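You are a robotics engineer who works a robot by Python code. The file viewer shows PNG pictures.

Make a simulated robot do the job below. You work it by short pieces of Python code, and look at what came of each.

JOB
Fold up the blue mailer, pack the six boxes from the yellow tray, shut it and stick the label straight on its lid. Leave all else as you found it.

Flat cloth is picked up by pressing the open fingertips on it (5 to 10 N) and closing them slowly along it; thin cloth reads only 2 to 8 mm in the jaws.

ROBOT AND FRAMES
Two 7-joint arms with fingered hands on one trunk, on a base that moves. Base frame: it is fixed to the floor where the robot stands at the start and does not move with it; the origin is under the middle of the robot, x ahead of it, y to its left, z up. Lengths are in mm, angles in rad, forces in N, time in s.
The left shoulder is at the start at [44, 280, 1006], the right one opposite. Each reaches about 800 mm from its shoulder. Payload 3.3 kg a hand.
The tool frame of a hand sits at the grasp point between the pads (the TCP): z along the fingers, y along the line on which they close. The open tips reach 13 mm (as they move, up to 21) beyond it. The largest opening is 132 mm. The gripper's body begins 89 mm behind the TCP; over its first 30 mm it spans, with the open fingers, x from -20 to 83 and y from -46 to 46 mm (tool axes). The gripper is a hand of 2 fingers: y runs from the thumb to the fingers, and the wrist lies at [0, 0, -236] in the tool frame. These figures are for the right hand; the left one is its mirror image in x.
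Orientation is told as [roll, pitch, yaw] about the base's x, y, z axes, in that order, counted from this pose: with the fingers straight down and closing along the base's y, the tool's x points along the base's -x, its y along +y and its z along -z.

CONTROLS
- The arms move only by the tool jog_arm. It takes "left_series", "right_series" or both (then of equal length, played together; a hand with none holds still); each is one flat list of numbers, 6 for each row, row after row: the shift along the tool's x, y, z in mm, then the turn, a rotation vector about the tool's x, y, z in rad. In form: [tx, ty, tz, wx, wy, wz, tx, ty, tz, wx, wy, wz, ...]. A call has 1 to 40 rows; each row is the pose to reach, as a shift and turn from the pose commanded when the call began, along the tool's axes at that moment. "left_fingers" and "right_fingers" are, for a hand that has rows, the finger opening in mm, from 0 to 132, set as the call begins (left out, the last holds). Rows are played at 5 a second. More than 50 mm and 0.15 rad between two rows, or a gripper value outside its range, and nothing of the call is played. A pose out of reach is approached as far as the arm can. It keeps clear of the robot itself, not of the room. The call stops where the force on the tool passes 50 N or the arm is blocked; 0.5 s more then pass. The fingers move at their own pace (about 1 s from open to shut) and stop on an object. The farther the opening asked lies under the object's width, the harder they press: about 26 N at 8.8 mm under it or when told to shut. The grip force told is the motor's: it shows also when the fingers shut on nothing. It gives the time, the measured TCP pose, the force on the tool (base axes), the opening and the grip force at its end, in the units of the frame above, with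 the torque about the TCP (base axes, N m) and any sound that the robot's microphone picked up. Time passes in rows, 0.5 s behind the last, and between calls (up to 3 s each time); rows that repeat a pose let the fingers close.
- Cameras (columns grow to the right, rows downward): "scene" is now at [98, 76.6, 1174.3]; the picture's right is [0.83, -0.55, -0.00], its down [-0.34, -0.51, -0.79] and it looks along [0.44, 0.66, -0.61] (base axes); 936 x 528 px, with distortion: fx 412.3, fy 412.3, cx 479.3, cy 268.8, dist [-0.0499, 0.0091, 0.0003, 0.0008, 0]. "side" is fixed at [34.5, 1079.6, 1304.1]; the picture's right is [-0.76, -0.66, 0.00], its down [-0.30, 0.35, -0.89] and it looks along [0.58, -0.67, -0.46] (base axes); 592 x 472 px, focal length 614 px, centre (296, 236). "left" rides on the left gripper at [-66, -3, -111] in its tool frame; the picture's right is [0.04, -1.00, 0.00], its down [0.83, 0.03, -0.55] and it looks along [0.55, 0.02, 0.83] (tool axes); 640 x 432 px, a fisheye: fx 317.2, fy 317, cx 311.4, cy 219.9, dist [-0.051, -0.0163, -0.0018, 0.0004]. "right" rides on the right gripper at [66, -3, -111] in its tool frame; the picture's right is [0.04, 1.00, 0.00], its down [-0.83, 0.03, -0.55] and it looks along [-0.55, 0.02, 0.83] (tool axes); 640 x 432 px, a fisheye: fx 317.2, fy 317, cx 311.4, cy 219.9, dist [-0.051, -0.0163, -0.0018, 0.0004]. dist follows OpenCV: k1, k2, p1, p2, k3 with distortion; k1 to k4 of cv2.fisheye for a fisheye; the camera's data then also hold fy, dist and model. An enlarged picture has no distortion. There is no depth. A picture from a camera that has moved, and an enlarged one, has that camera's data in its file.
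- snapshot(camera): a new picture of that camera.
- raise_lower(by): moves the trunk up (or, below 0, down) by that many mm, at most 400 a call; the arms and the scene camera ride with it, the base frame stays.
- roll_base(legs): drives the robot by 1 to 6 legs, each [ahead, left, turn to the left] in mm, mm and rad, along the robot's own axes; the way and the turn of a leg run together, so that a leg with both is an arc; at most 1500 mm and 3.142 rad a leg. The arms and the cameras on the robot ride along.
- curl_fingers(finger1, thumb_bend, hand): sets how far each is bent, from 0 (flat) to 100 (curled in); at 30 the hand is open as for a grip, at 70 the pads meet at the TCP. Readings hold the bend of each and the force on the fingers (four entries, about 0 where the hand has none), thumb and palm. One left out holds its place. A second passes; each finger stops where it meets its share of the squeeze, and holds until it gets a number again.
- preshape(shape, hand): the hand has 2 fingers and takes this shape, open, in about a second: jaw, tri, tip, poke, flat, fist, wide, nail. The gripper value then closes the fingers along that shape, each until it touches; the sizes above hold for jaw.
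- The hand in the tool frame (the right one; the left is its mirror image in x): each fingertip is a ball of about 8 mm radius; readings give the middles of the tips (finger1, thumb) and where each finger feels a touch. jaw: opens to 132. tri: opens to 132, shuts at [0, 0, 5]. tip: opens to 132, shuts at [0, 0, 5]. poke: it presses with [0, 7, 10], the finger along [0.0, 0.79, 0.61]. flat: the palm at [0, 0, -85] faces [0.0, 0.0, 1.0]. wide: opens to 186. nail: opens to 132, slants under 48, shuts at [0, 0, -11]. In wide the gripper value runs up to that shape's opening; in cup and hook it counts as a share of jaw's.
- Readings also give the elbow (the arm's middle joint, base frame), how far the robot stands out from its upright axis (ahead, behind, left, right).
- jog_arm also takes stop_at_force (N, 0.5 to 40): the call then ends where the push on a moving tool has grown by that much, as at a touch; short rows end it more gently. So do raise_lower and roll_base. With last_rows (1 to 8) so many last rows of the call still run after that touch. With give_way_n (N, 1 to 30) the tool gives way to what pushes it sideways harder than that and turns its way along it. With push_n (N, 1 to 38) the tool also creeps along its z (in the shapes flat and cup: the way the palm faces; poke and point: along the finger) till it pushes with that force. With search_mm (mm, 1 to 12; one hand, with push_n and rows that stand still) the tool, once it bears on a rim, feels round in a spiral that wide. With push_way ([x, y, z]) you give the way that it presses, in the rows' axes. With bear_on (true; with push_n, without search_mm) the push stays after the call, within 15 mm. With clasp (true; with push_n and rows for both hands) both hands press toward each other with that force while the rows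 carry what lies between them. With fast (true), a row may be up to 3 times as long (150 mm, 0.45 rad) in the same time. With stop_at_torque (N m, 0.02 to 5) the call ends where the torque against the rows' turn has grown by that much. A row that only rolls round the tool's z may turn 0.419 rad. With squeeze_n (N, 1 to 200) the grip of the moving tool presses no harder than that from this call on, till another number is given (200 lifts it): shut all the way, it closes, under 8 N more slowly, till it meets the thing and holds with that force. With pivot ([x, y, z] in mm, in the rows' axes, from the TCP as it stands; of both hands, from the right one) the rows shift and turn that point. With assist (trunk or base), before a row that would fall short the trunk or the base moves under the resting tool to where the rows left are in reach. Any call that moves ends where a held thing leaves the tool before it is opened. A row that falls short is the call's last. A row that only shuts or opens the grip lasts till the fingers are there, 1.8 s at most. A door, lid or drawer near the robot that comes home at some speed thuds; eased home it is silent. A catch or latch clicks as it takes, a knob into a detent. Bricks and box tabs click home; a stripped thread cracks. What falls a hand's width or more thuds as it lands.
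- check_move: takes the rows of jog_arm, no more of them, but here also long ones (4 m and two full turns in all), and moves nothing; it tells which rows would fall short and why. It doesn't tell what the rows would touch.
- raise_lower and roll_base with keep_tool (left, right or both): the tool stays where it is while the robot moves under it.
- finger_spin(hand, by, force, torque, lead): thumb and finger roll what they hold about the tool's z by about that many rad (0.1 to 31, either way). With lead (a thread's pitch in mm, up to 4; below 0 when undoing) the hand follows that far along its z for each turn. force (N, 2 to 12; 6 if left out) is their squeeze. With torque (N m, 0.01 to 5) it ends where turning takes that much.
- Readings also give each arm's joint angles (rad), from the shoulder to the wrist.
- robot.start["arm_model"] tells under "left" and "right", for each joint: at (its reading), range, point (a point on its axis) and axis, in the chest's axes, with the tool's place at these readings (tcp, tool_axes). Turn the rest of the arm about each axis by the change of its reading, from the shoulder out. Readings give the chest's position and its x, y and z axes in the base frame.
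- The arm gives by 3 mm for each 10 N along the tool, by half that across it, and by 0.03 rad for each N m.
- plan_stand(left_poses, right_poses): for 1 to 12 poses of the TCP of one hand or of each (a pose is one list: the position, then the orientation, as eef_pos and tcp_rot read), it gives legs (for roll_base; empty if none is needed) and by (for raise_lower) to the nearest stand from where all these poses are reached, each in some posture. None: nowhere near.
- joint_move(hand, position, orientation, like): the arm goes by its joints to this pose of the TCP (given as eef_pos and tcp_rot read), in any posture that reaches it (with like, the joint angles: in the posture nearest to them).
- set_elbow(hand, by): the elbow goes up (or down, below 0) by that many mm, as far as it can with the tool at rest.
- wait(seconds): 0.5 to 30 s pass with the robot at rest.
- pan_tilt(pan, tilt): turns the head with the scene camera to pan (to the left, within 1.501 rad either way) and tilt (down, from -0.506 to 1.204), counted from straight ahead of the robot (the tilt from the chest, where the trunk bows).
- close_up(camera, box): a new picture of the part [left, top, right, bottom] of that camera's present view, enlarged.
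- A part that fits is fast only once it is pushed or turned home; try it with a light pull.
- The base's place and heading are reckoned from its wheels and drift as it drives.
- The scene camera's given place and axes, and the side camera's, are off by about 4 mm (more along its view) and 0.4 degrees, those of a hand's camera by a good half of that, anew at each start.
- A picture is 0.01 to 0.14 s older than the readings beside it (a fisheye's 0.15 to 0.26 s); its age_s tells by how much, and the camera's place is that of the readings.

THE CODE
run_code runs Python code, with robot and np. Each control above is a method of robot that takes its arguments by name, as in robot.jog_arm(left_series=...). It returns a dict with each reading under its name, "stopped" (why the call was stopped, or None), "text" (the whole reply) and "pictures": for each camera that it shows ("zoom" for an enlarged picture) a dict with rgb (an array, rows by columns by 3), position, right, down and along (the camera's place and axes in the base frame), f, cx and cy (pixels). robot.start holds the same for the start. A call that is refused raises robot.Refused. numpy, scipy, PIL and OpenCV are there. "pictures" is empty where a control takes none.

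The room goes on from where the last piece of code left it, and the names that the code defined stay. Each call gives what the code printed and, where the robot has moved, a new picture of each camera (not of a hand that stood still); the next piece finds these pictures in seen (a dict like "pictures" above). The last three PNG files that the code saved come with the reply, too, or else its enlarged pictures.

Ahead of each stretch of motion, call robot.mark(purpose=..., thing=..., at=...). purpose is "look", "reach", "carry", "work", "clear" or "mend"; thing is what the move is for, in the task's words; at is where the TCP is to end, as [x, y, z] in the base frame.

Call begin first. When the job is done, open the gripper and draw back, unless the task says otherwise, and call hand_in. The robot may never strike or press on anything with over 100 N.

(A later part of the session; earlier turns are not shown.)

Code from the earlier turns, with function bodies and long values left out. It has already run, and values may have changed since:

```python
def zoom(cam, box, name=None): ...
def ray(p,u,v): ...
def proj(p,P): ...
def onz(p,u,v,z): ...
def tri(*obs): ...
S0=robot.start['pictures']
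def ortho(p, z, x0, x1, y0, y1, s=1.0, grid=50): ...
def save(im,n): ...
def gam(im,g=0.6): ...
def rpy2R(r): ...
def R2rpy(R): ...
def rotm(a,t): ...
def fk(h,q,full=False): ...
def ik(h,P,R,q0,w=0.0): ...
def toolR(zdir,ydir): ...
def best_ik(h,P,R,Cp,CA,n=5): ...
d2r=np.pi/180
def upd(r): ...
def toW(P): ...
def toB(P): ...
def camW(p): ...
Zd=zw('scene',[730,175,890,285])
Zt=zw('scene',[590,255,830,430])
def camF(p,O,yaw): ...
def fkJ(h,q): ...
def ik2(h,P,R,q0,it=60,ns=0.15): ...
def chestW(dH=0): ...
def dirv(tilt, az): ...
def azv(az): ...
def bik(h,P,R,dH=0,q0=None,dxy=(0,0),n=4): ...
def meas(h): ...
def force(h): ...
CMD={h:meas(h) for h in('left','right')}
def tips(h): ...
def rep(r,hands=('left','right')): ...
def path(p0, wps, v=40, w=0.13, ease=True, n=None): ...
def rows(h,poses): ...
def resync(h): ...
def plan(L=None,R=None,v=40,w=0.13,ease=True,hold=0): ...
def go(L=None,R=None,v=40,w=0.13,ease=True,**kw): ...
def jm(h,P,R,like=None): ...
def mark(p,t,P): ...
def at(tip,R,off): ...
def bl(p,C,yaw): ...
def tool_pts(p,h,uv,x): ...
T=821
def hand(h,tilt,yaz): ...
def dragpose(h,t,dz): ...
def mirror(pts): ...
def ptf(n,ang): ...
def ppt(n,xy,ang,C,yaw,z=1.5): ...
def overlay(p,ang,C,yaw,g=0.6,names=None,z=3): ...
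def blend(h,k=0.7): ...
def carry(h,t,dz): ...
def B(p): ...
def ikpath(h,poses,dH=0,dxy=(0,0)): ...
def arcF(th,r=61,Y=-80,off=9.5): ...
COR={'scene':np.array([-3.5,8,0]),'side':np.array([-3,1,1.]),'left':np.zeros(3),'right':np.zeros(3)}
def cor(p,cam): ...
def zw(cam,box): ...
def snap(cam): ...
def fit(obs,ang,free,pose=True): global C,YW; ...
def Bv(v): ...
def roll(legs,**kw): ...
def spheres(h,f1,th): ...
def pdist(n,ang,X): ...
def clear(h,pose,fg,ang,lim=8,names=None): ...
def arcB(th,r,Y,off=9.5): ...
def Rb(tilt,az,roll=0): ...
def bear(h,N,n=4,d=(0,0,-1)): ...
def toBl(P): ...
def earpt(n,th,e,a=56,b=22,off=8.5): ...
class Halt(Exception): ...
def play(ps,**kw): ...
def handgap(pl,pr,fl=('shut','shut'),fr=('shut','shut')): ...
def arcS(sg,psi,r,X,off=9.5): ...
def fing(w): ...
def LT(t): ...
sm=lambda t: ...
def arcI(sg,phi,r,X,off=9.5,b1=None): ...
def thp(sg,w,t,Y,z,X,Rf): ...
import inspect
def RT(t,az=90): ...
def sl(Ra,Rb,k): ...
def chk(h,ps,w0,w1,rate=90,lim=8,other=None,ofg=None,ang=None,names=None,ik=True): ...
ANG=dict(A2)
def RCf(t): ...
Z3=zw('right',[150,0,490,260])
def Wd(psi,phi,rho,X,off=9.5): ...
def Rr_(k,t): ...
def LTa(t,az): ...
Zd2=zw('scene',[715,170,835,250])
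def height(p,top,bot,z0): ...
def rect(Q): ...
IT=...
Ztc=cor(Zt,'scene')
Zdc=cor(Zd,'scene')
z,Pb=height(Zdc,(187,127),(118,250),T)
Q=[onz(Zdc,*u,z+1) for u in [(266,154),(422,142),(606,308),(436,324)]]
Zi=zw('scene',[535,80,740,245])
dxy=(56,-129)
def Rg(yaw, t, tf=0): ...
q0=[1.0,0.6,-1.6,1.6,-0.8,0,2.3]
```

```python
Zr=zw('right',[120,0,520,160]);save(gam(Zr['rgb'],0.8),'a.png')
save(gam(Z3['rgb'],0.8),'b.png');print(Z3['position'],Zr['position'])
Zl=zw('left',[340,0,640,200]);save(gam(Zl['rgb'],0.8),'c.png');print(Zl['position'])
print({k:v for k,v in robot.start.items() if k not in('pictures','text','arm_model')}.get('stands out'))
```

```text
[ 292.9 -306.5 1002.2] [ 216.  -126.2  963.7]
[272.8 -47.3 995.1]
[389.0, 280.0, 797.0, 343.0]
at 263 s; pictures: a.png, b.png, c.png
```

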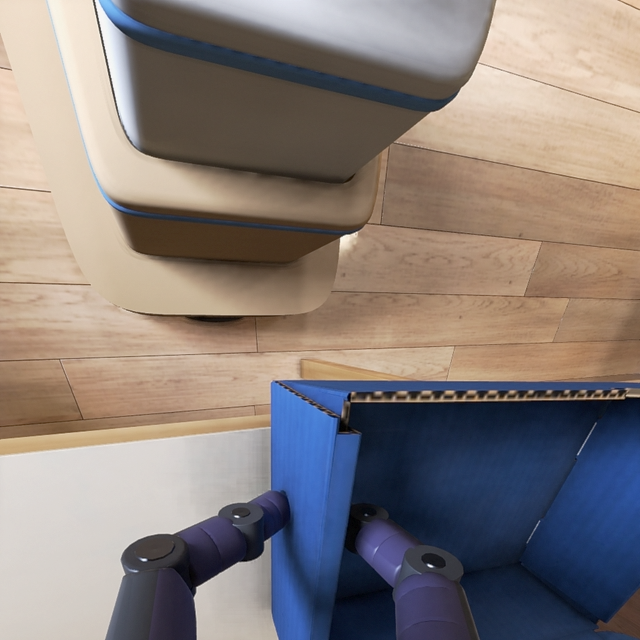

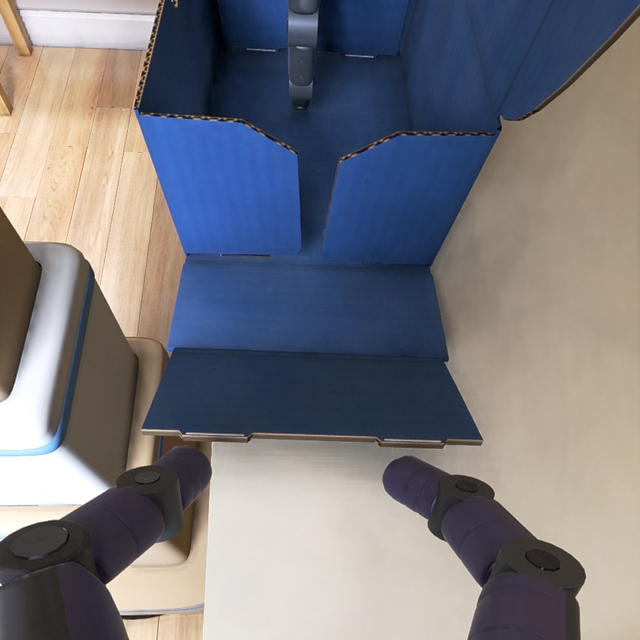

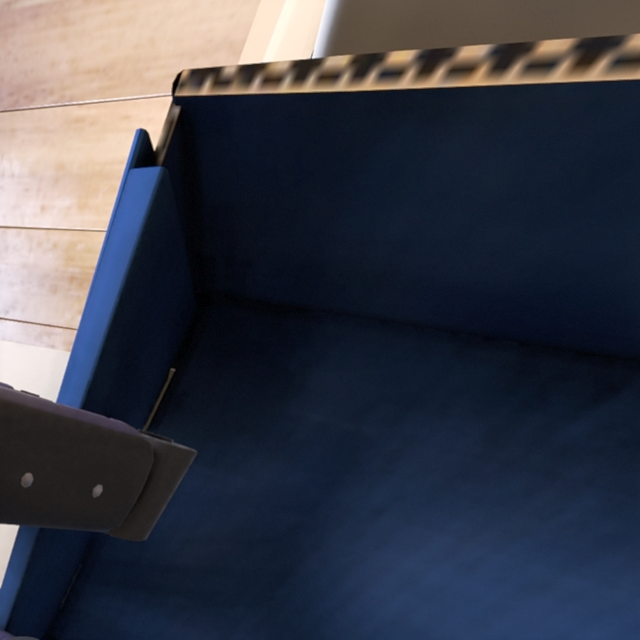

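```python
print('band L',tri((Zr,447,104),(Z3,92,275)),'band R',tri((Zr,118,25),(Z3,55,445)))
print('leg foot',onz(Zr,302,360,0))
for z in (150,250): print('base',z,onz(Zr,120,310,z),onz(Zr,325,300,z))
for rob,dH in (((50,-110),0),((50,-110),-50)):
  dxy=(rob[0]+56,rob[1]+1);print(rob,dH)
  for t in (0,8):
    for n,P,yaw in [('white',(514,-392,833),18),('red',(546,-488,833),21),('s1',(350,-426,835),16),('s3',(390,-545,835),20),('boxL',(433,-105,835),0),('boxR',(433,-205,835),0),('over',(433,-160,950),0)]:
        b=bik('right',np.array(P,float),Rg(yaw,t),dH=dH,dxy=dxy,q0=q0);print(t,n,b[1].round(2),'e%.0f m%.2f'%(b[2],b[3]))
print([j['range'] for j in robot.start['arm_model']['right']['joints']] if 'joints' in robot.start['arm_model']['right'] else robot.start['arm_model']['right'].keys())
```

```text
band L (array([ 53.9, 143.8, 605.8]), [3.8, 3.8]) band R (array([  68.1, -118.7,  636.2]), [3.6, 3.6])
leg foot [305.  242.3   0. ]
base 150 [ 191.3 -204.   150. ] [169.4 242.  150. ]
base 250 [ 194.3 -194.5  250. ] [175.1 196.7 250. ]
(50, -110) 0
0 white [ 1.5  0.4 -2.   1.  -1.1  0.1  2. ] e0 m0.38
0 red [ 1.4  0.3 -2.2  0.6 -1.   0.5  1.6] e0 m0.33
0 s1 [ 1.5  0.8 -2.   2.  -1.1 -0.3  2.4] e0 m0.36
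0 s3 [ 1.4  1.  -1.9  1.6 -1.1 -0.1  1.8] e0 m0.38
0 boxL [ 1.3 -0.4 -1.8  0.7 -1.3 -0.   2.6] e0 m0.02
0 boxR [ 1.4  0.  -1.8  1.2 -1.2 -0.1  2.8] e0 m0.21
0 over [ 1.7 -0.1 -1.8  1.3 -1.3  0.2  3. ] e0 m0.01
8 white [ 1.4  0.4 -2.   0.9 -1.   0.3  1.9] e0 m0.43
8 red [ 1.4  0.3 -2.5  0.4 -0.8  0.9  1.8] e0 m0.02
8 s1 [ 1.4  0.9 -1.9  1.9 -1.1 -0.1  2.2] e0 m0.42
8 s3 [ 1.4  1.1 -1.9  1.5 -1.1  0.1  1.7] e0 m0.41
8 boxL [ 1.3 -0.2 -1.7  0.9 -1.2 -0.1  2.7] e0 m0.24
8 boxR [ 1.3  0.2 -1.8  1.4 -1.2 -0.1  2.7] e0 m0.28
8 over [ 1.6  0.1 -1.7  1.5 -1.3  0.1  3. ] e0 m0.02
(50, -110) -50
0 white [ 1.6  0.4 -2.1  1.2 -1.1  0.2  2.1] e0 m0.35
0 red [ 1.6  0.4 -2.2  0.8 -1.1  0.4  1.7] e0 m0.34
0 s1 [ 1.7  0.8 -2.1  2.1 -1.1 -0.2  2.5] e0 m0.32
0 s3 [ 1.7  1.1 -2.   1.8 -1.2 -0.   1.9] e0 m0.30
0 boxL [ 1.5 -0.3 -1.8  0.9 -1.3  0.1  2.8] e0 m0.08
0 boxR [ 1.5  0.1 -1.9  1.4 -1.3  0.   2.9] e0 m0.09
0 over [ 1.8 -0.1 -1.8  1.4 -1.4  0.3  3. ] e4 m0.00
8 white [ 1.6  0.4 -2.1  1.1 -1.1  0.3  2. ] e0 m0.39
8 red [ 1.5  0.3 -2.4  0.6 -1.   0.8  1.6] e0 m0.18
8 s1 [ 1.6  1.  -2.   2.  -1.1 -0.1  2.3] e0 m0.36
8 s3 [ 1.6  1.1 -2.   1.6 -1.1  0.1  1.7] e0 m0.32
8 boxL [ 1.4 -0.1 -1.7  1.1 -1.3 -0.   2.8] e0 m0.18
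8 boxR [ 1.5  0.2 -1.8  1.5 -1.2 -0.   2.9] e0 m0.15
8 over [ 1.8  0.1 -1.7  1.5 -1.3  0.2  3. ] e4 m0.00
dict_keys(['at', 'range', 'point', 'axis', 'slides', 'tcp', 'tool_axes'])
at 263 s; pictures: none, as the robot has not moved
```

```python
P,R=CMD['left']
mark('clear','right side wall of the mailer',P+[0,0,30])
play({'left':[(P+[0,0,z],R) for z in (3,6,9,13,18,26,36)]},quiet=True)
print(force('right'),[toBl(t).round(1) for t in tips('right')])
PR,RR_=CMD['right'];Rz=rotm([0,0,1],2.9*d2r)
LW=toolR(dirv(22,-90),azv(-90));PLW=np.array([275.,195,T+165])
wL=[(B([15,-30,140]),LTa(27,80)),(PLW,LW)]
ps=plan(L=wL,R=[(PR+[2,-75,0],Rz@RR_)],v=38)
mark('carry','mailer: slide it onto the table beside the tray',PR+[128,-194,0])
r=play(ps)
```

```text
[-0.1  0.7  0. ] [array([ -28.1, -108.3,   40.6]), array([ -27.6, -127.9,   36.1])]
t 267.7 stopped: None
  l P [274.3 194.8 983.5] dcmd [-0.7 -0.2 -2.5] 0.009 F [ 0.7  0.4 -0.4] M [0.03, 0.01, 0.06] w 0.0 g 26.0 ff [0.0, 0.0, 0.1, 0.0, 0.0, 0.0] tips [[274.0, 185.0, 982.2], [274.9, 195.3, 980.7]] q [1.65, 0.87, -1.7, 2.12, -1.11, 0.12, 1.26]
  r P [ 285.3 -164.4  862.1] dcmd [-0.7 -0.   0.8] 0.004 F [ 0.9 -0.6  0. ] M [-0.08, -0.02, -0.05] w 12.3 g 14.6 ff [12.2, 0.1, 0.0, 0.1, 12.3, 0.1] tips [[284.7, -151.5, 862.5], [285.1, -171.1, 857.8]] q [1.32, 0.68, -1.75, 1.84, -0.97, -0.13, 1.07]
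  > right_touch: [[0.4, 7.2, 2.5], [0.6, -4.0, 4.1]]
  > left joints allow a turn about the tool's z of: [4.189, -1.745]
  > right joints allow a turn about the tool's z of: [1.92, -4.363]
at 268 s; pictures: scene, right, left, side
```

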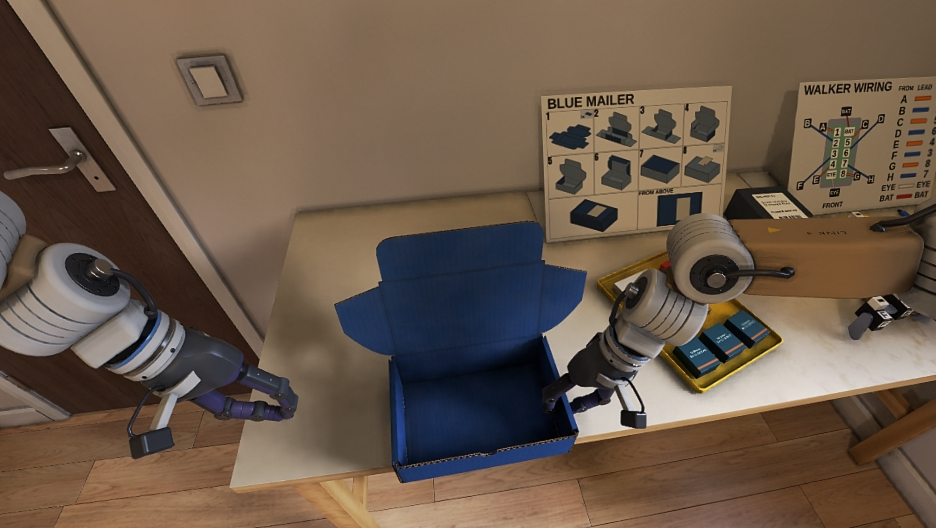

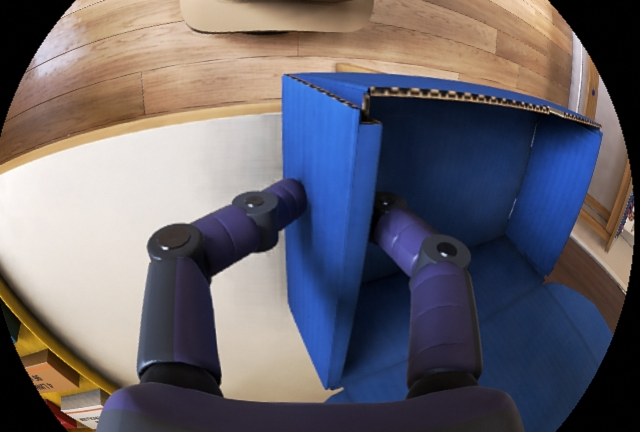

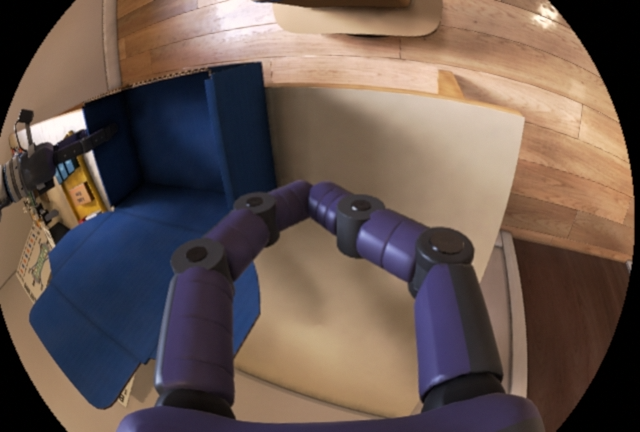

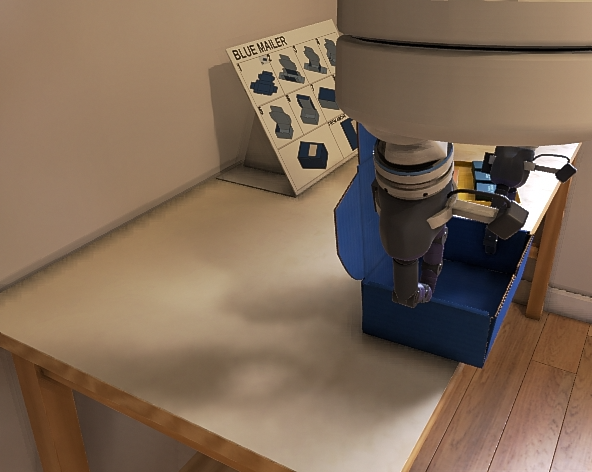

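```python
Sb=snap('scene')
mark('carry','mailer: slide it onto the table beside the tray',meas('right')[0]+[124,-110,0])
r=roll([[30,-55,0],[94,-55,0]])
```

```text
t 269.8 stopped: None
  l P [398.8  83.9 984.5] dcmd [0. 0. 0.] 0.000 F [ 0.3 -0.1 -0.5] M [-0.03, 0.02, -0.01] w 0.0 g 26.4 ff [0.0, 0.0, 0.0, 0.0, 0.1, 0.0] tips [[398.4, 74.1, 983.2], [399.4, 84.4, 981.7]] q [1.65, 0.88, -1.7, 2.12, -1.11, 0.11, 1.27]
  r P [ 406.3 -274.3  862.3] dcmd [0. 0. 0.] 0.000 F [-0.4 -0.4  0.4] M [-0.11, -0.0, 0.04] w 12.4 g 14.3 ff [11.8, 0.0, 0.1, 0.0, 11.7, 0.1] tips [[405.7, -261.3, 862.6], [406.1, -280.9, 858.1]] q [1.32, 0.68, -1.75, 1.84, -0.97, -0.13, 1.08]
  > right_touch: [[0.2, 6.8, 1.7], [-0.5, -4.1, 3.3]]
robot W [  65.2 -109.9    0. ] -0.0030000000000000027
at 270 s; pictures: scene, right, left, side
```

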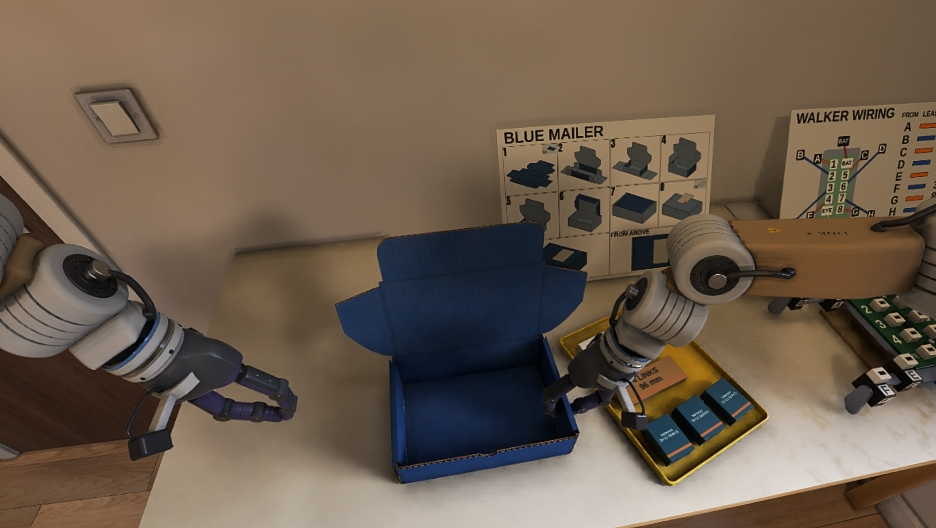

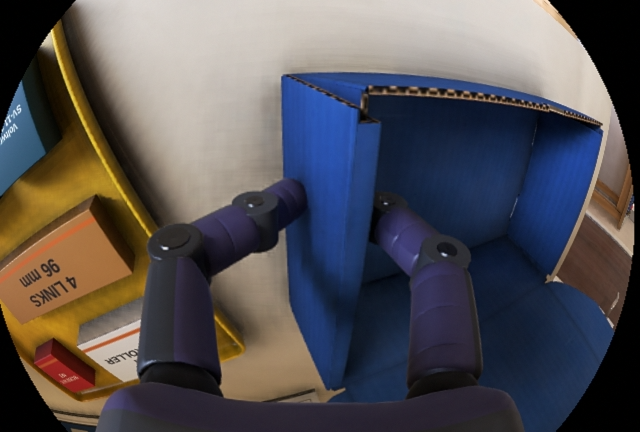

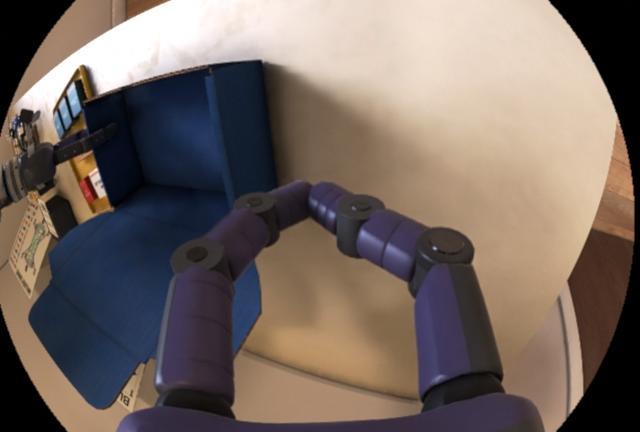

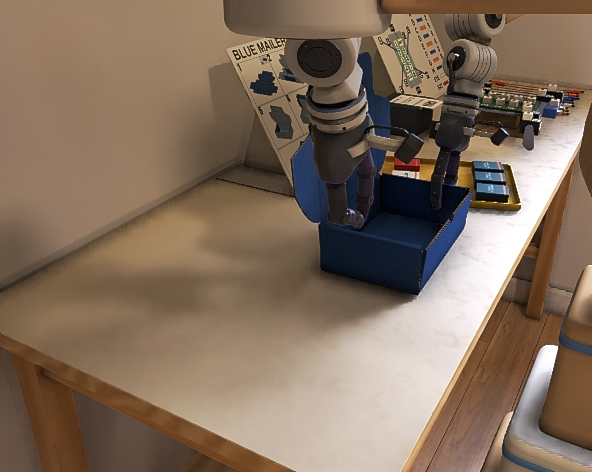

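```python
Za=zw('scene',[600,340,790,495]);save(gam(Za['rgb'],0.8),'a.png')
Zs_=zw('side',[380,140,530,230]);save(gam(Zs_['rgb'],0.8),'b.png')
Zr=zw('right',[0,60,170,420]);save(gam(Zr['rgb'],0.7),'c.png')
```

```text
at 270 s; pictures: a.png, b.png, c.png
```

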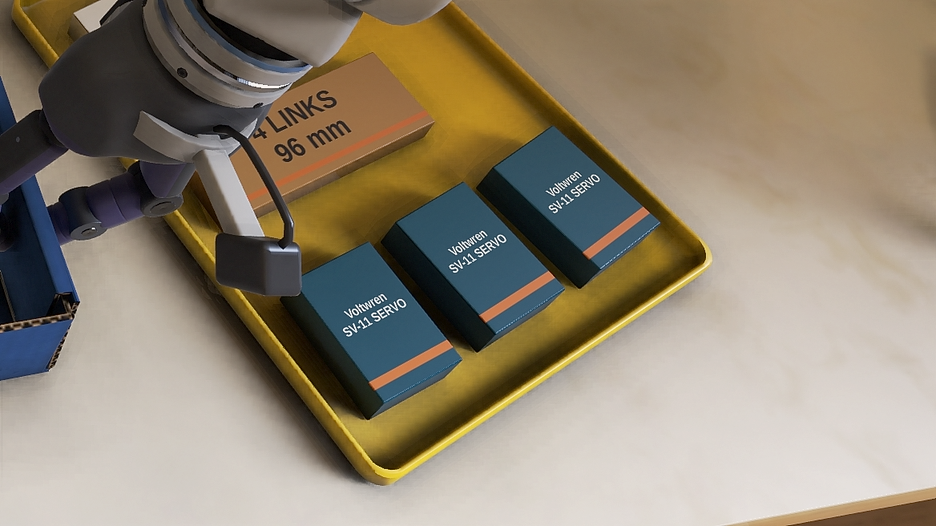

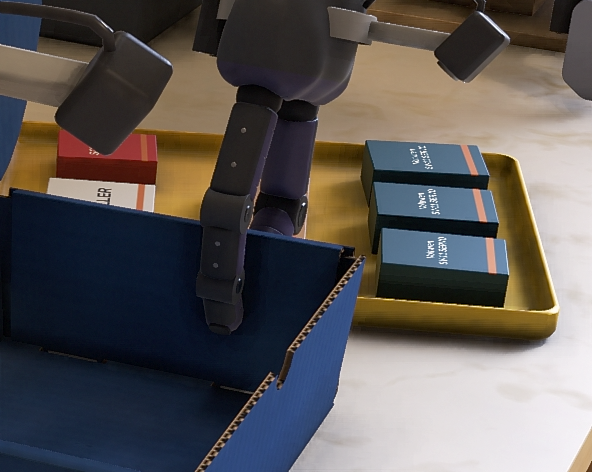

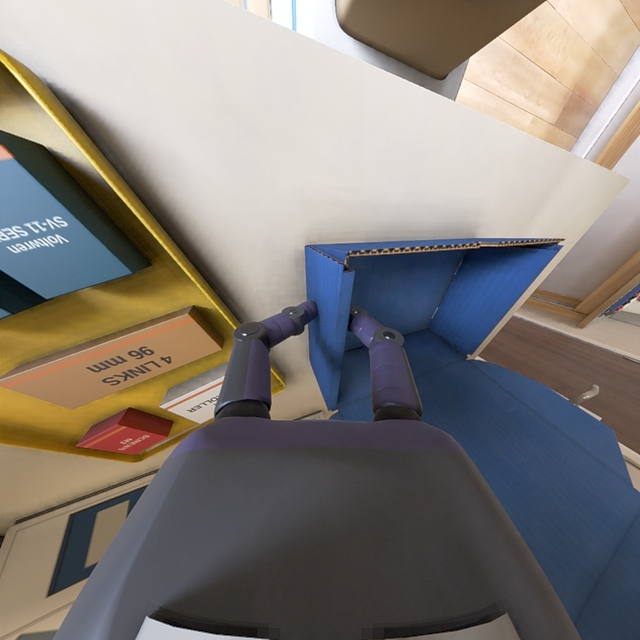

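```python
print(COR)
for n,a,b_ in [('s1 FL',(385,403),(509,275)),('s1 FR',(462,361),(504,238)),('s1 BR',(368,241),(382,228)),('s1 FLb',(367,419),(504,306)),('s2 FL',(497,335),(499,224)),('s2 BR',(464,181),(374,183)),('s3 FL',(601,270),(489,176)),('s3 BR',(554,126),(366,140)),('s3 FR',(661,223),(477,146))]:
    print(n,tri((Za,*a),(Zs_,*b_)))
print('s1 BL hand',tri((Zr,133,274),(Zs_,382,263)),tri((Zr,133,274),(Za,297,277)),'bottom',tri((Zr,151,263),(Zs_,378,296)))
for z in (T+20,T+24,T+28): print(z-T,onz(Zr,133,274,z),onz(Za,297,277,z))
print('tray corner',tri((Za,388,478),(Zs_,557,313)),tri((Za,711,255),(Zs_,518,158)))
Zr2=zw('right',[0,180,150,400]);save(gam(Zr2['rgb'],0.7),'c.png')
Zl=zw('left',[40,60,130,230]);save(gam(Zl['rgb'],0.7),'b.png')
```

```text
{'scene': array([-3.5,  8. ,  0. ]), 'side': array([-3.,  1.,  1.]), 'left': array([0., 0., 0.]), 'right': array([0., 0., 0.])}
s1 FL (array([ 315.4, -407.8,  847.8]), [0.1, 0.1])
s1 FR (array([ 327.1, -448.1,  848.9]), [0.8, 0.8])
s1 BR (array([ 382.7, -433.6,  847.8]), [0.2, 0.2])
s1 FLb (array([ 314.4, -404.2,  833.5]), [0.3, 0.3])
s2 FL (array([ 335.1, -470.1,  846.8]), [0.2, 0.2])
s2 BR (array([ 403.9, -493. ,  846.7]), [0.3, 0.3])
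s3 FL (array([ 355.3, -532.1,  846.8]), [0.3, 0.3])
s3 BR (array([ 424.9, -551.6,  846.6]), [0.1, 0.1])
s3 FR (array([ 371.7, -572.8,  846.6]), [0.3, 0.3])
s1 BL hand (array([ 370.1, -384.1,  851.1]), [1.4, 1.4]) (array([ 383.7, -410.6,  810. ]), [2.1, 2.1]) bottom (array([ 368.5, -381.7,  835.2]), [0.8, 0.8])
20 [ 374.1 -390.   841. ] [ 374.3 -397.5  841. ]
24 [ 373.1 -387.6  845. ] [ 372.9 -395.6  845. ]
28 [ 372.1 -385.2  849. ] [ 371.4 -393.7  849. ]
tray corner (array([ 290.2, -400.2,  837.3]), [0.0, 0.0]) (array([ 355.5, -593.5,  836.9]), [1.5, 1.5])
at 270 s; pictures: c.png, b.png
```

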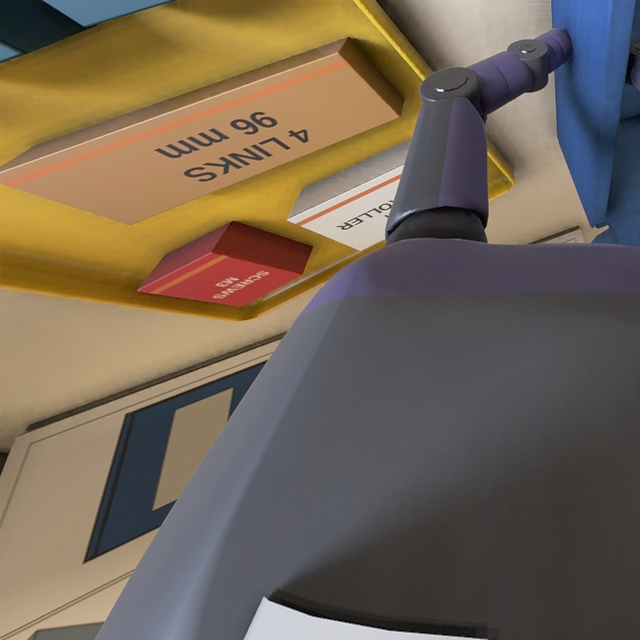

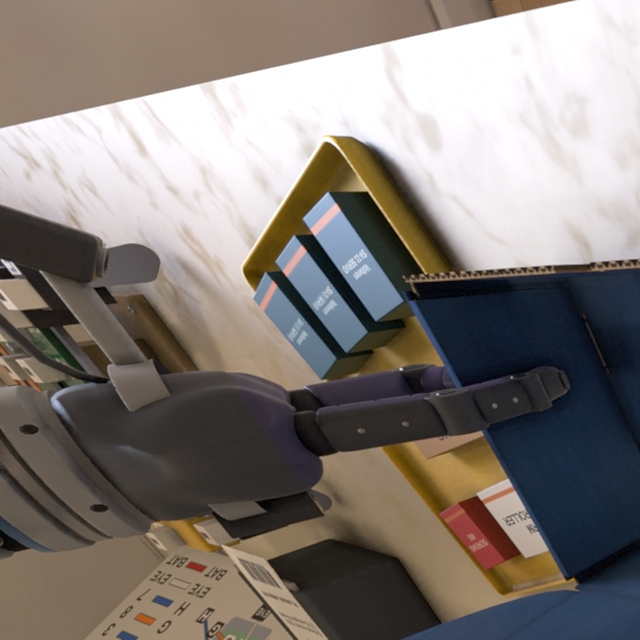

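```python
print('red FL',tri((Zr2,215,253),(Zs_,157,163),(Ztc,422,130)),'BL',tri((Zr2,302,275),(Zs_,57,156),(Ztc,358,77)),'FR',tri((Zr2,137,293),(Zs_,157,135),(Ztc,465,105)))
print('red FL bottom',tri((Zr2,232,221),(Ztc,413,145)))
print('white FR',tri((Zr2,288,219),(Zs_,156,184),(Ztc,378,149)),'BR',tri((Zs_,49,178),(Ztc,316,91)))
print('brown FL',tri((Zr2,341,58),(Ztc,363,296)),'BL',tri((Zr2,401,116),(Ztc,311,237)),'BR',tri((Zr2,132,225),(Ztc,468,168),(Za,371,52)),'FLb',tri((Zr2,348,37),(Ztc,355,309)))
for nm,top,bot in [('red',(215,253),(232,221)),('white',(288,219),(301,189)),('brown',(341,58),(348,37))]: print(nm,height(Zr2,top,bot,T+2.5)[0]-T-2.5)
print('s1',height(Zr,(133,274),(151,263),T+2.5)[0]-T-2.5,height(Zs_,(509,275),(504,306),T+2.5)[0]-T-2.5,height(Za,(385,403),(367,419),T+2.5)[0]-T-2.5)
C=np.array([434.,-156]);YW=0
ANG.update(front=85,back=85,outL=90,brL=90,inL=90,outR=90,brR=90,inR=90)
Zm=zw('scene',[320,205,620,495]);save(overlay(Zm,ANG,C,YW,names=['front','back','lid','tuck','dustL','dustR','brL','brR']),'a.png')
Zn=zw('side',[290,130,490,300]);save(overlay(Zn,ANG,C,YW,names=['front','back','lid','tuck','dustL','outL','brR']),'b.png')
Zo=zw('right',[260,50,620,410]);save(overlay(Zo,ANG,C,YW,names=['front','back','inL','outR','brR']),'c.png')
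```

```text
red FL (array([ 510.7, -469.4,  844.4]), [3.4, 0.3, 3.5]) BL (array([ 558.7, -451.7,  844.2]), [2.6, 0.6, 3.0]) FR (array([ 525.5, -507.2,  844.7]), [3.6, 0.5, 3.2])
red FL bottom (array([ 513.6, -473.5,  824.7]), [3.1, 3.1])
white FR (array([ 497.1, -431.7,  847.6]), [3.4, 0.5, 3.4]) BR (array([ 551.5, -422.9,  843.1]), [0.3, 0.3])
brown FL (array([ 383.9, -353.7,  882.4]), [2.1, 2.1]) BL (array([ 432.3, -355.7,  859.9]), [1.8, 1.8]) BR (array([ 484.2, -489.6,  835.5]), [3.3, 3.0, 0.8]) FLb (array([ 389.7, -361.1,  857.4]), [1.6, 1.6])
red 17.51042630191546
white 18.553578931281436
brown 17.509970074654916
s1 22.334016681685284 16.10829246347646 21.319020840036615
at 270 s; pictures: a.png, b.png, c.png
```

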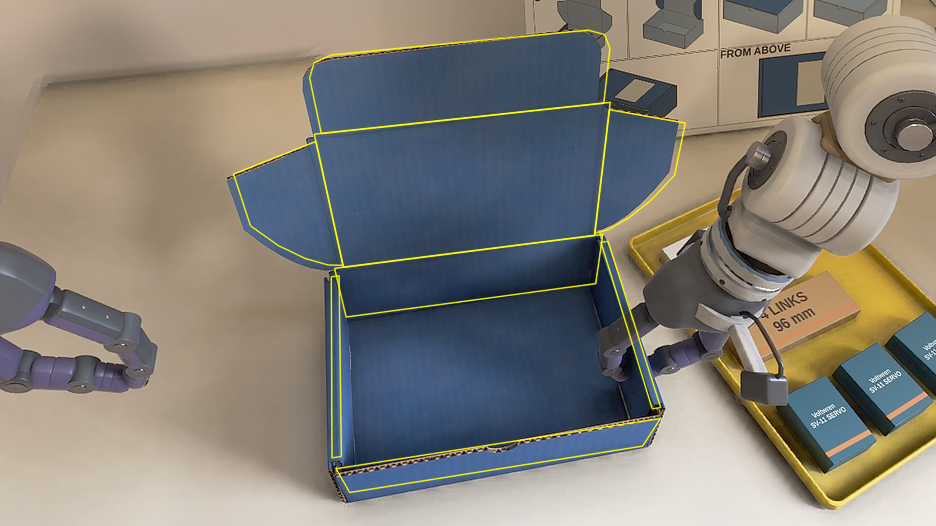

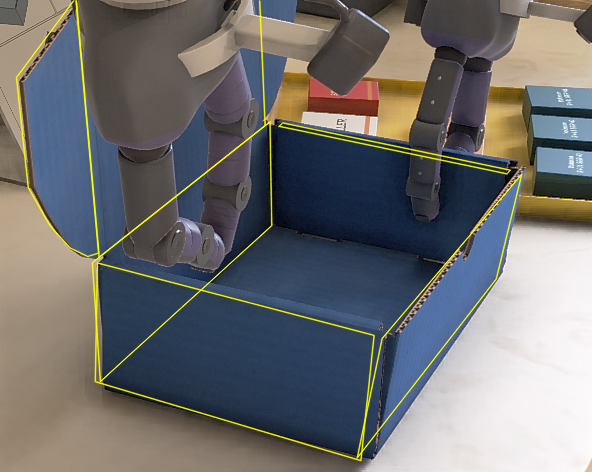

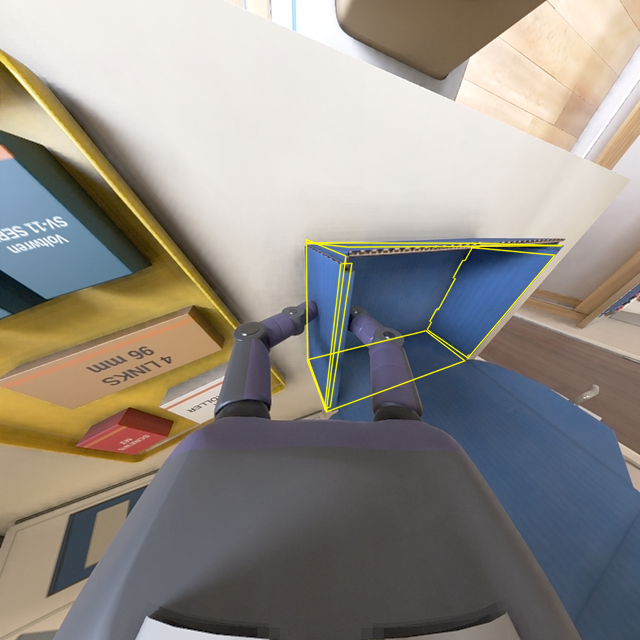

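```python
obs=[(Zm,'front',(-149.5,-117.5,1.5),(662,411)),(Zm,'front',(-149.5,117.5,1.5),(335,474)),(Zm,'back',(149.5,-117.5,1.5),(604,233)),(Zm,'dustL',(271,173.5,2.8),(228,178)),(Zm,'dustR',(271,-173.5,2.8),(679,122)),(Zm,'lid',(300,110,2.8),(307,139)),
(Zn,'front',(-149.5,-117.5,1.5),(523,168)),(Zn,'front',(-149.5,117.5,1.5),(384,337)),(Zn,'dustL',(271,173.5,2.8),(18,80)),(Zn,'outL',(78,194,1.5),(100,260)),
(Zo,'front',(-149.5,-117.5,1.5),(346,254)),(Zo,'front',(-149.5,117.5,1.5),(563,241))]
ANG=fit(obs,ANG,['front','back'])
print([toBl(t).round(1) for t in tips('right')])
for n,uv,z in [('red FL',(215,253),18),('red BL',(302,275),18),('red FR',(137,293),18),('white FR',(288,219),19),('brown FL',(341,58),17.5),('brown BL',(401,116),17.5),('brown BR',(132,225),17.5)]: print(n,onz(Zr2,*uv,T+2.5+z))
TG=-8
Rw=Rg(18.3,TG);Pw=np.array([510.,-390,T+2.5+17])
P,R=CMD['right']
pa=path(CMD['right'],[(P+[0,0,3],R,3),(P+[0,-4,60],R)],25,ease=False)
wp=[(np.array([425,-335,T+125]),sl(R,Rw,0.45)),(np.array([485,-385,T+105]),Rw),(Pw-Rw[:,2]*60,Rw)]
pb=path(pa[-1],wp,35)
chk('right',pa,12,40,lim=8);chk('right',pb,40,70,lim=20)
```

```text
C [ 432.3 -155.6] yaw 1.1 {'front': np.float64(87.5), 'back': np.float64(84.8)} res [2.9 2.2 4.1 1.1 1.8 2.8 3.6 1.5 1.6 3.6 1.2 1.4]
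[array([ -28.6, -105.2,   41.6]), array([ -28.6, -124.8,   37.1])]
red FL [ 515.8 -469.5  841.5]
red BL [ 563.2 -451.6  841.5]
red FR [ 531.2 -508.2  841.5]
white FR [ 502.2 -432.   842.5]
brown FL [ 408.  -373.7  841. ]
brown BL [ 446.  -361.6  841. ]
brown BR [ 479.9 -479.4  841. ]
0 [ -28. -118.   43.] w39 {}  e0 m0.56
1 [ -28. -119.   52.] w40 {}  e0 m0.56
2 [ -28. -120.   72.] w40 {}  e0 m0.55
3 [ -28. -122.  101.] w40 {}  e0 m0.53
[ 1.6  0.7 -1.9  2.  -0.9 -0.   1.3]
0 [ -28. -127.  104.] w67 {}  e0 m0.51
1 [ -27. -136.  110.] w70 {}  e0 m0.48
2 [ -24. -148.  116.] w70 {}  e0 m0.46
3 [ -20. -160.  121.] w70 {}  e0 m0.45
4 [ -15. -170.  124.] w70 {}  e0 m0.44
5 [ -10. -180.  125.] w70 {}  e0 m0.42
6 [  -4. -191.  124.] w70 {}  e0 m0.40
7 [   3. -202.  123.] w70 {}  e0 m0.38
8 [  12. -212.  120.] w70 {}  e0 m0.36
9 [  22. -221.  117.] w70 {'f1_0/dustR': (19, 'i')}  e0 m0.34
10 [  34. -228.  112.] w70 {'f1_0/dustR': (16, 'i'), 'f1_1/dustR': (18, 'i')}  e0 m0.32
11 [  47. -230.  105.] w70 {}  e0 m0.30
12 [  63. -229.   89.] w70 {'body/dustR': (13, 'i')}  e0 m0.30
13 [  71. -228.   79.] w70 {'f1_0/dustR': (19, 'o'), 'body/dustR': (8, 'i'), 'flange/dustR': (12, 'i')}  e0 m0.31
[ 1.7  0.3 -2.1  1.4 -1.2  0.1  2.3]
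at 270 s; pictures: none, as the robot has not moved
```

```python
C=np.array([432.3,-153.8])
TG=-6
Rw=Rg(18.3,TG);Pw=np.array([514.3,-385,T+2.5+17])+8*azv(18.3-90)
P,R=CMD['right']
mark('reach','white ARM CONTROLLER box',Pw)
play({'right':path(CMD['right'],[(P+[0,0,3],R,3),(P+[0,-4,60],R)],25,ease=False)},rf=40,quiet=True)
wp=[(np.array([425,-345,T+120]),sl(R,Rw,0.45)),(np.array([488,-398,T+100]),Rw),(Pw+[0,0,42],Rw)]
pb=path(CMD['right'],wp,35)
chk('right',pb[7:]+[(Pw,Rw)],68,68,lim=16)
r=play({'right':pb},rf=68,hold=1)
Rc=snap('right');Zh=zw('right',[170,20,470,300]);save(gam(Zh['rgb'],0.8),'a.png')
```

```text
0 [   6. -218.  117.] w68 {}  e0 m0.37
1 [  16. -229.  114.] w68 {}  e0 m0.36
2 [  28. -238.  110.] w68 {}  e0 m0.34
3 [  41. -244.  104.] w68 {}  e0 m0.33
4 [  56. -245.   95.] w68 {}  e0 m0.31
5 [  72. -242.   73.] w68 {}  e0 m0.32
6 [  80. -240.   62.] w68 {'flange/dustR': (14, 'i')}  e0 m0.33
7 [  80. -240.   20.] w68 {'flange/dustR': (11, 'i'), 'wrist/dustR': (11, 'i'), 'cam/dustR': (15, 'i'), 'f1_2/table': 7}  e0 m0.35
[ 1.5  0.4 -2.1  1.2 -1.1  0.   2.1]
t 274.4 stopped: None
  l P [399.4  83.7 984.4] dcmd [0.1 0.2 0. ] 0.002 F [0.7 0.6 0.6] M [0.02, -0.01, 0.0] w 0.0 g 25.8 ff [0.0, 0.0, 0.0, 0.1, 0.0, 0.0] tips [[399.1, 73.9, 983.1], [400.0, 84.2, 981.6]] q [1.63, 0.87, -1.7, 2.11, -1.11, 0.1, 1.25]
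  r P [ 516.8 -390.6  882.1] dcmd [-0.   2.  -0.4] 0.007 F [0.9 0.  0.6] M [-0.01, -0.01, 0.0] w 67.4 g 0.1 ff [0.1, 0.0, 0.0, 0.0, 0.0, 0.0] tips [[556.9, -377.8, 876.5], [476.6, -404.4, 877.2]] q [1.58, 0.4, -2.02, 1.32, -1.2, 0.02, 2.18]
  > right joints allow a turn about the tool's z of: [0.873, -5.411]
at 274 s; pictures: scene, right, side, a.png
```

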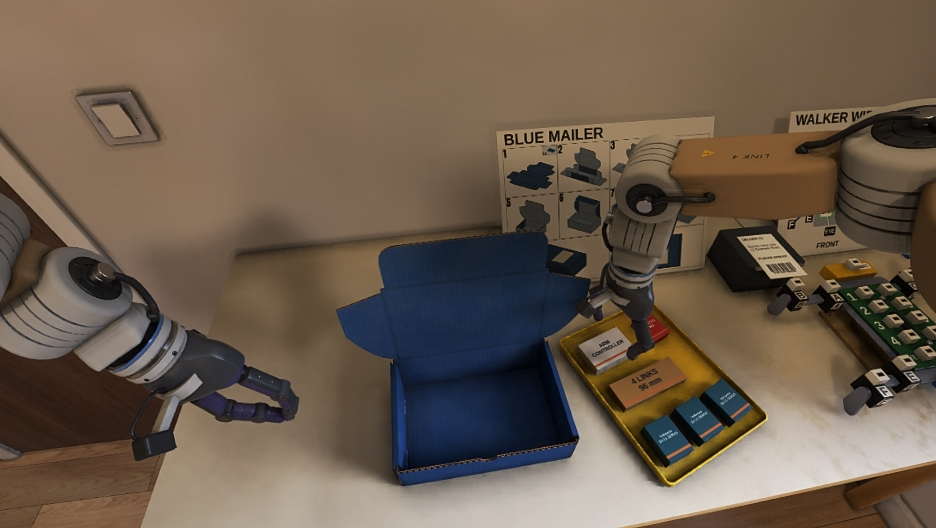

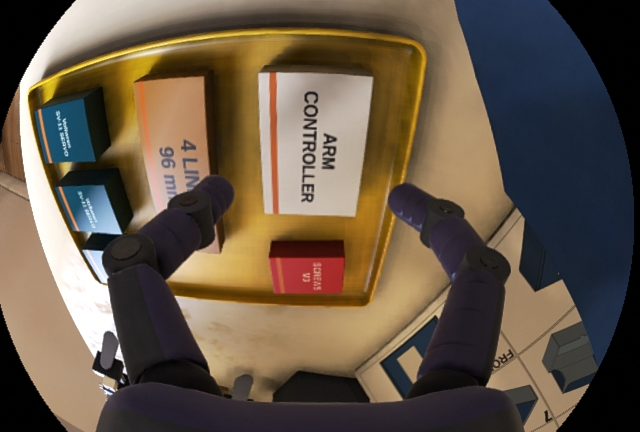

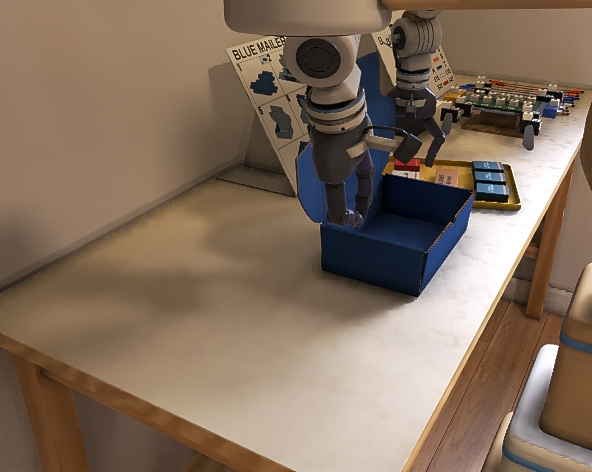

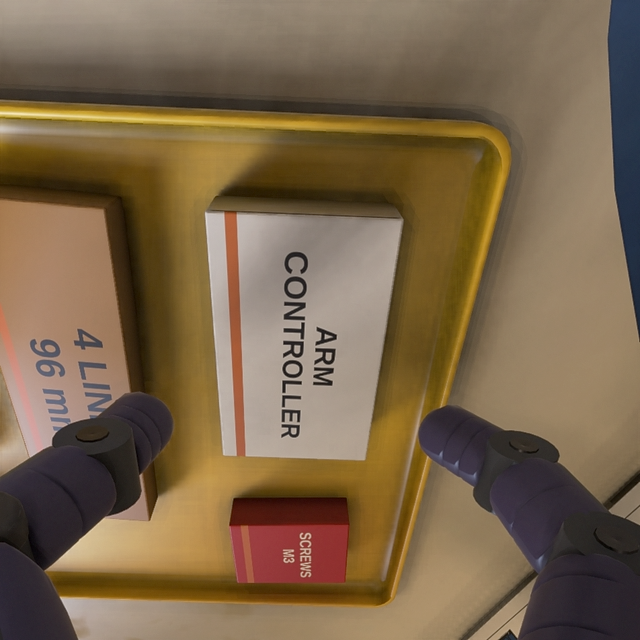

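```python
for n,a,b_ in [('white FR',(222,455),(288,219)),('red FL',(229,525),(215,253)),('red BL',(349,524),(302,275)),('red FR',(237,582),(137,293)),('brown BL',(104,208),(401,116)),('brown BR',(149,520),(132,225))]: print(n,tri((Zh,*a),(Zr2,*b_)))
for n,uv,z in [('white',[(404,218),(365,460),(222,455),(206,210)],21.5),('red',[(349,524),(346,582),(237,582),(229,525)],21)]:
    print(n,rect([onz(Zh,*u,T+z) for u in uv]))
print('rim',[onz(Zh,*u,T+16).round(1) for u in [(510,165),(393,590)]],[onz(Zh,*u,T+16).round(1) for u in [(499,165),(386,588)]])
Zh2=zw('right',[10,60,200,300]);save(gam(Zh2['rgb'],0.8),'a.png')
ZD=zw('scene',[695,210,855,320]);save(gam(ZD['rgb'],0.8),'b.png')
Za2=zw('scene',[550,290,790,495]);save(gam(Za2['rgb'],0.8),'c.png')
```

```text
white FR (array([ 503.3, -433.4,  842.1]), [0.7, 0.7])
red FL (array([ 516.2, -470.1,  841.4]), [0.3, 0.3])
red BL (array([ 563. , -451.4,  841.6]), [0.1, 0.1])
red FR (array([ 530.3, -506.9,  841.8]), [0.5, 0.5])
brown BL (array([ 450.5, -365.2,  835.9]), [1.6, 1.6])
brown BR (array([ 483.9, -484.2,  837.4]), [0.1, 0.1])
white (array([ 515.3, -386.3,  842.5]), np.float64(82.70794431809206), np.float64(52.81160860724291), np.float64(18.50930122152974), np.float64(18.76791780715585))
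red (array([ 546.7, -478.4,  842. ]), np.float64(38.95431485495747), np.float64(50.79785225713776), np.float64(22.055944522171472), np.float64(21.837175439643673))
rim [array([ 547.9, -318.5,  837. ]), array([ 605.1, -490.2,  837. ])] [array([ 545.3, -319.5,  837. ]), array([ 601.1, -490.1,  837. ])]
at 274 s; pictures: a.png, b.png, c.png
```

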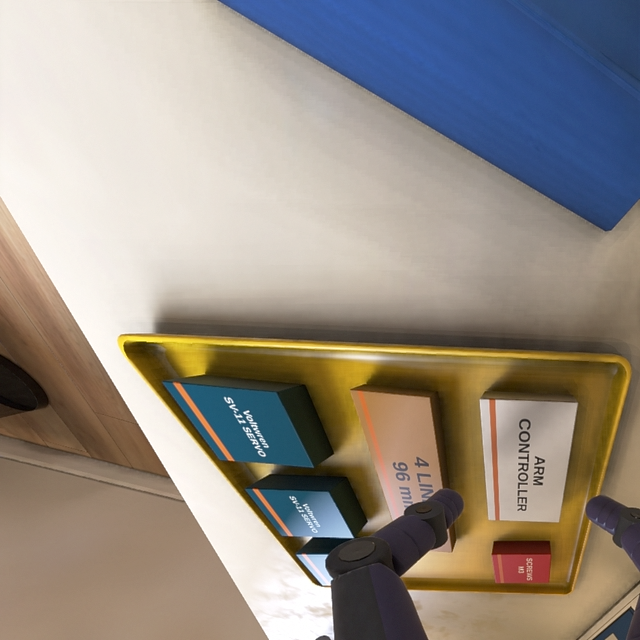

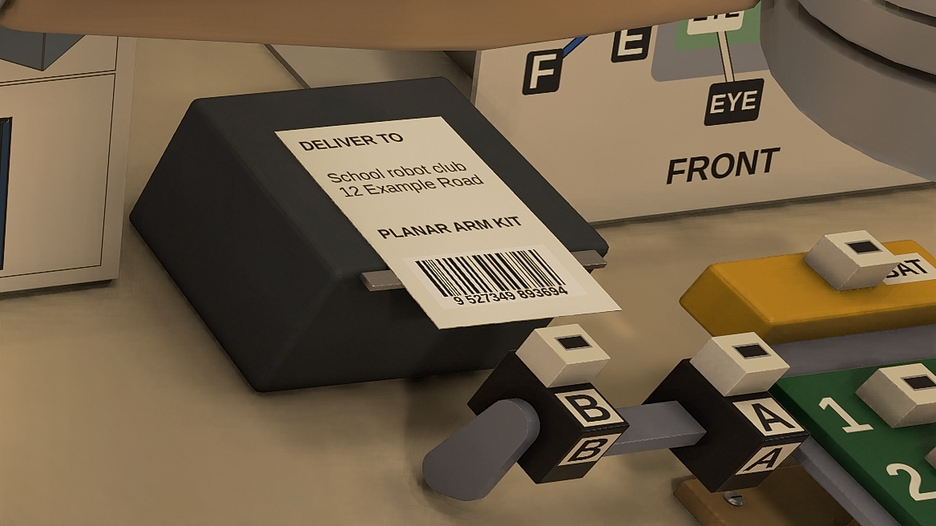

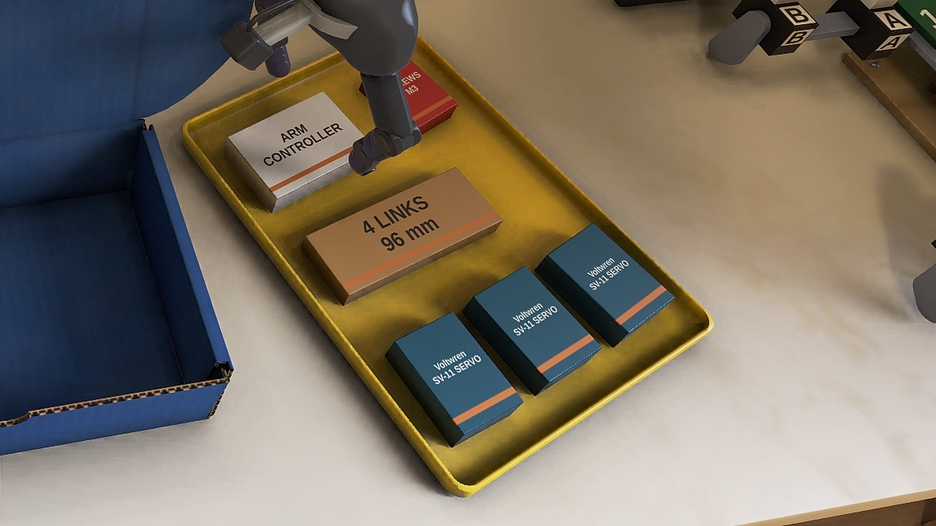

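```python
for n,uv,z in [('s1',[(277,386),(315,467),(224,461),(163,381)],25.5),('s2',[(325,489),(354,537),(283,535),(246,488)],25.5)]: print(n,rect([onz(Zh2,*u,T+z) for u in uv]))
print('brown',[onz(Zh2,*u,T+16).round(1) for u in [(351,390),(431,396),(447,552)]])
for n,uv,z in [('s1',[(396,341),(453,311),(524,400),(465,435)],25.5),('s2',[(475,296),(527,266),(602,346),(550,381)],25.5),('s3',[(548,255),(594,223),(675,297),(628,333)],25.5),('brown',[(307,237),(456,166),(503,220),(350,295)],16),('white',[(228,137),(323,92),(368,148),(277,198)],21.3)]: print('scene',n,rect([onz(Za2,*u,T+z) for u in uv]))
```

```text
s1 (array([ 359.3, -416.1,  846.5]), np.float64(43.9972664370001), np.float64(55.41979183125103), np.float64(15.464914236797284), np.float64(17.782506269591465))
s2 (array([ 377.4, -474.2,  846.5]), np.float64(42.66901886700611), np.float64(53.62786096836813), np.float64(19.562893411989037), np.float64(19.71940715138385))
brown [array([ 410.2, -378.3,  837. ]), array([ 451.4, -365.7,  837. ]), array([ 480.1, -486.5,  837. ])]
scene s1 (array([ 349.7, -421.7,  846.5]), np.float64(43.75664484528955), np.float64(57.43577935489342), np.float64(16.593224965332638), np.float64(15.648453546413212))
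scene s2 (array([ 370.2, -482.3,  846.5]), np.float64(43.51836245406187), np.float64(56.76012363370537), np.float64(18.664569664383464), np.float64(18.488638361346464))
scene s3 (array([ 390.2, -541.7,  846.5]), np.float64(44.27225438590142), np.float64(57.28680857830645), np.float64(21.585653651706338), np.float64(21.332712803435538))
scene brown (array([ 444.1, -435.5,  837. ]), np.float64(124.61391169722624), np.float64(43.69481549866127), np.float64(16.162942134485107), np.float64(15.578828376154716))
scene white (array([ 513.5, -388.1,  842.3]), np.float64(81.88102740326975), np.float64(52.09587863211786), np.float64(19.345131689242763), np.float64(16.737231121336198))
at 274 s; pictures: none, as the robot has not moved
```

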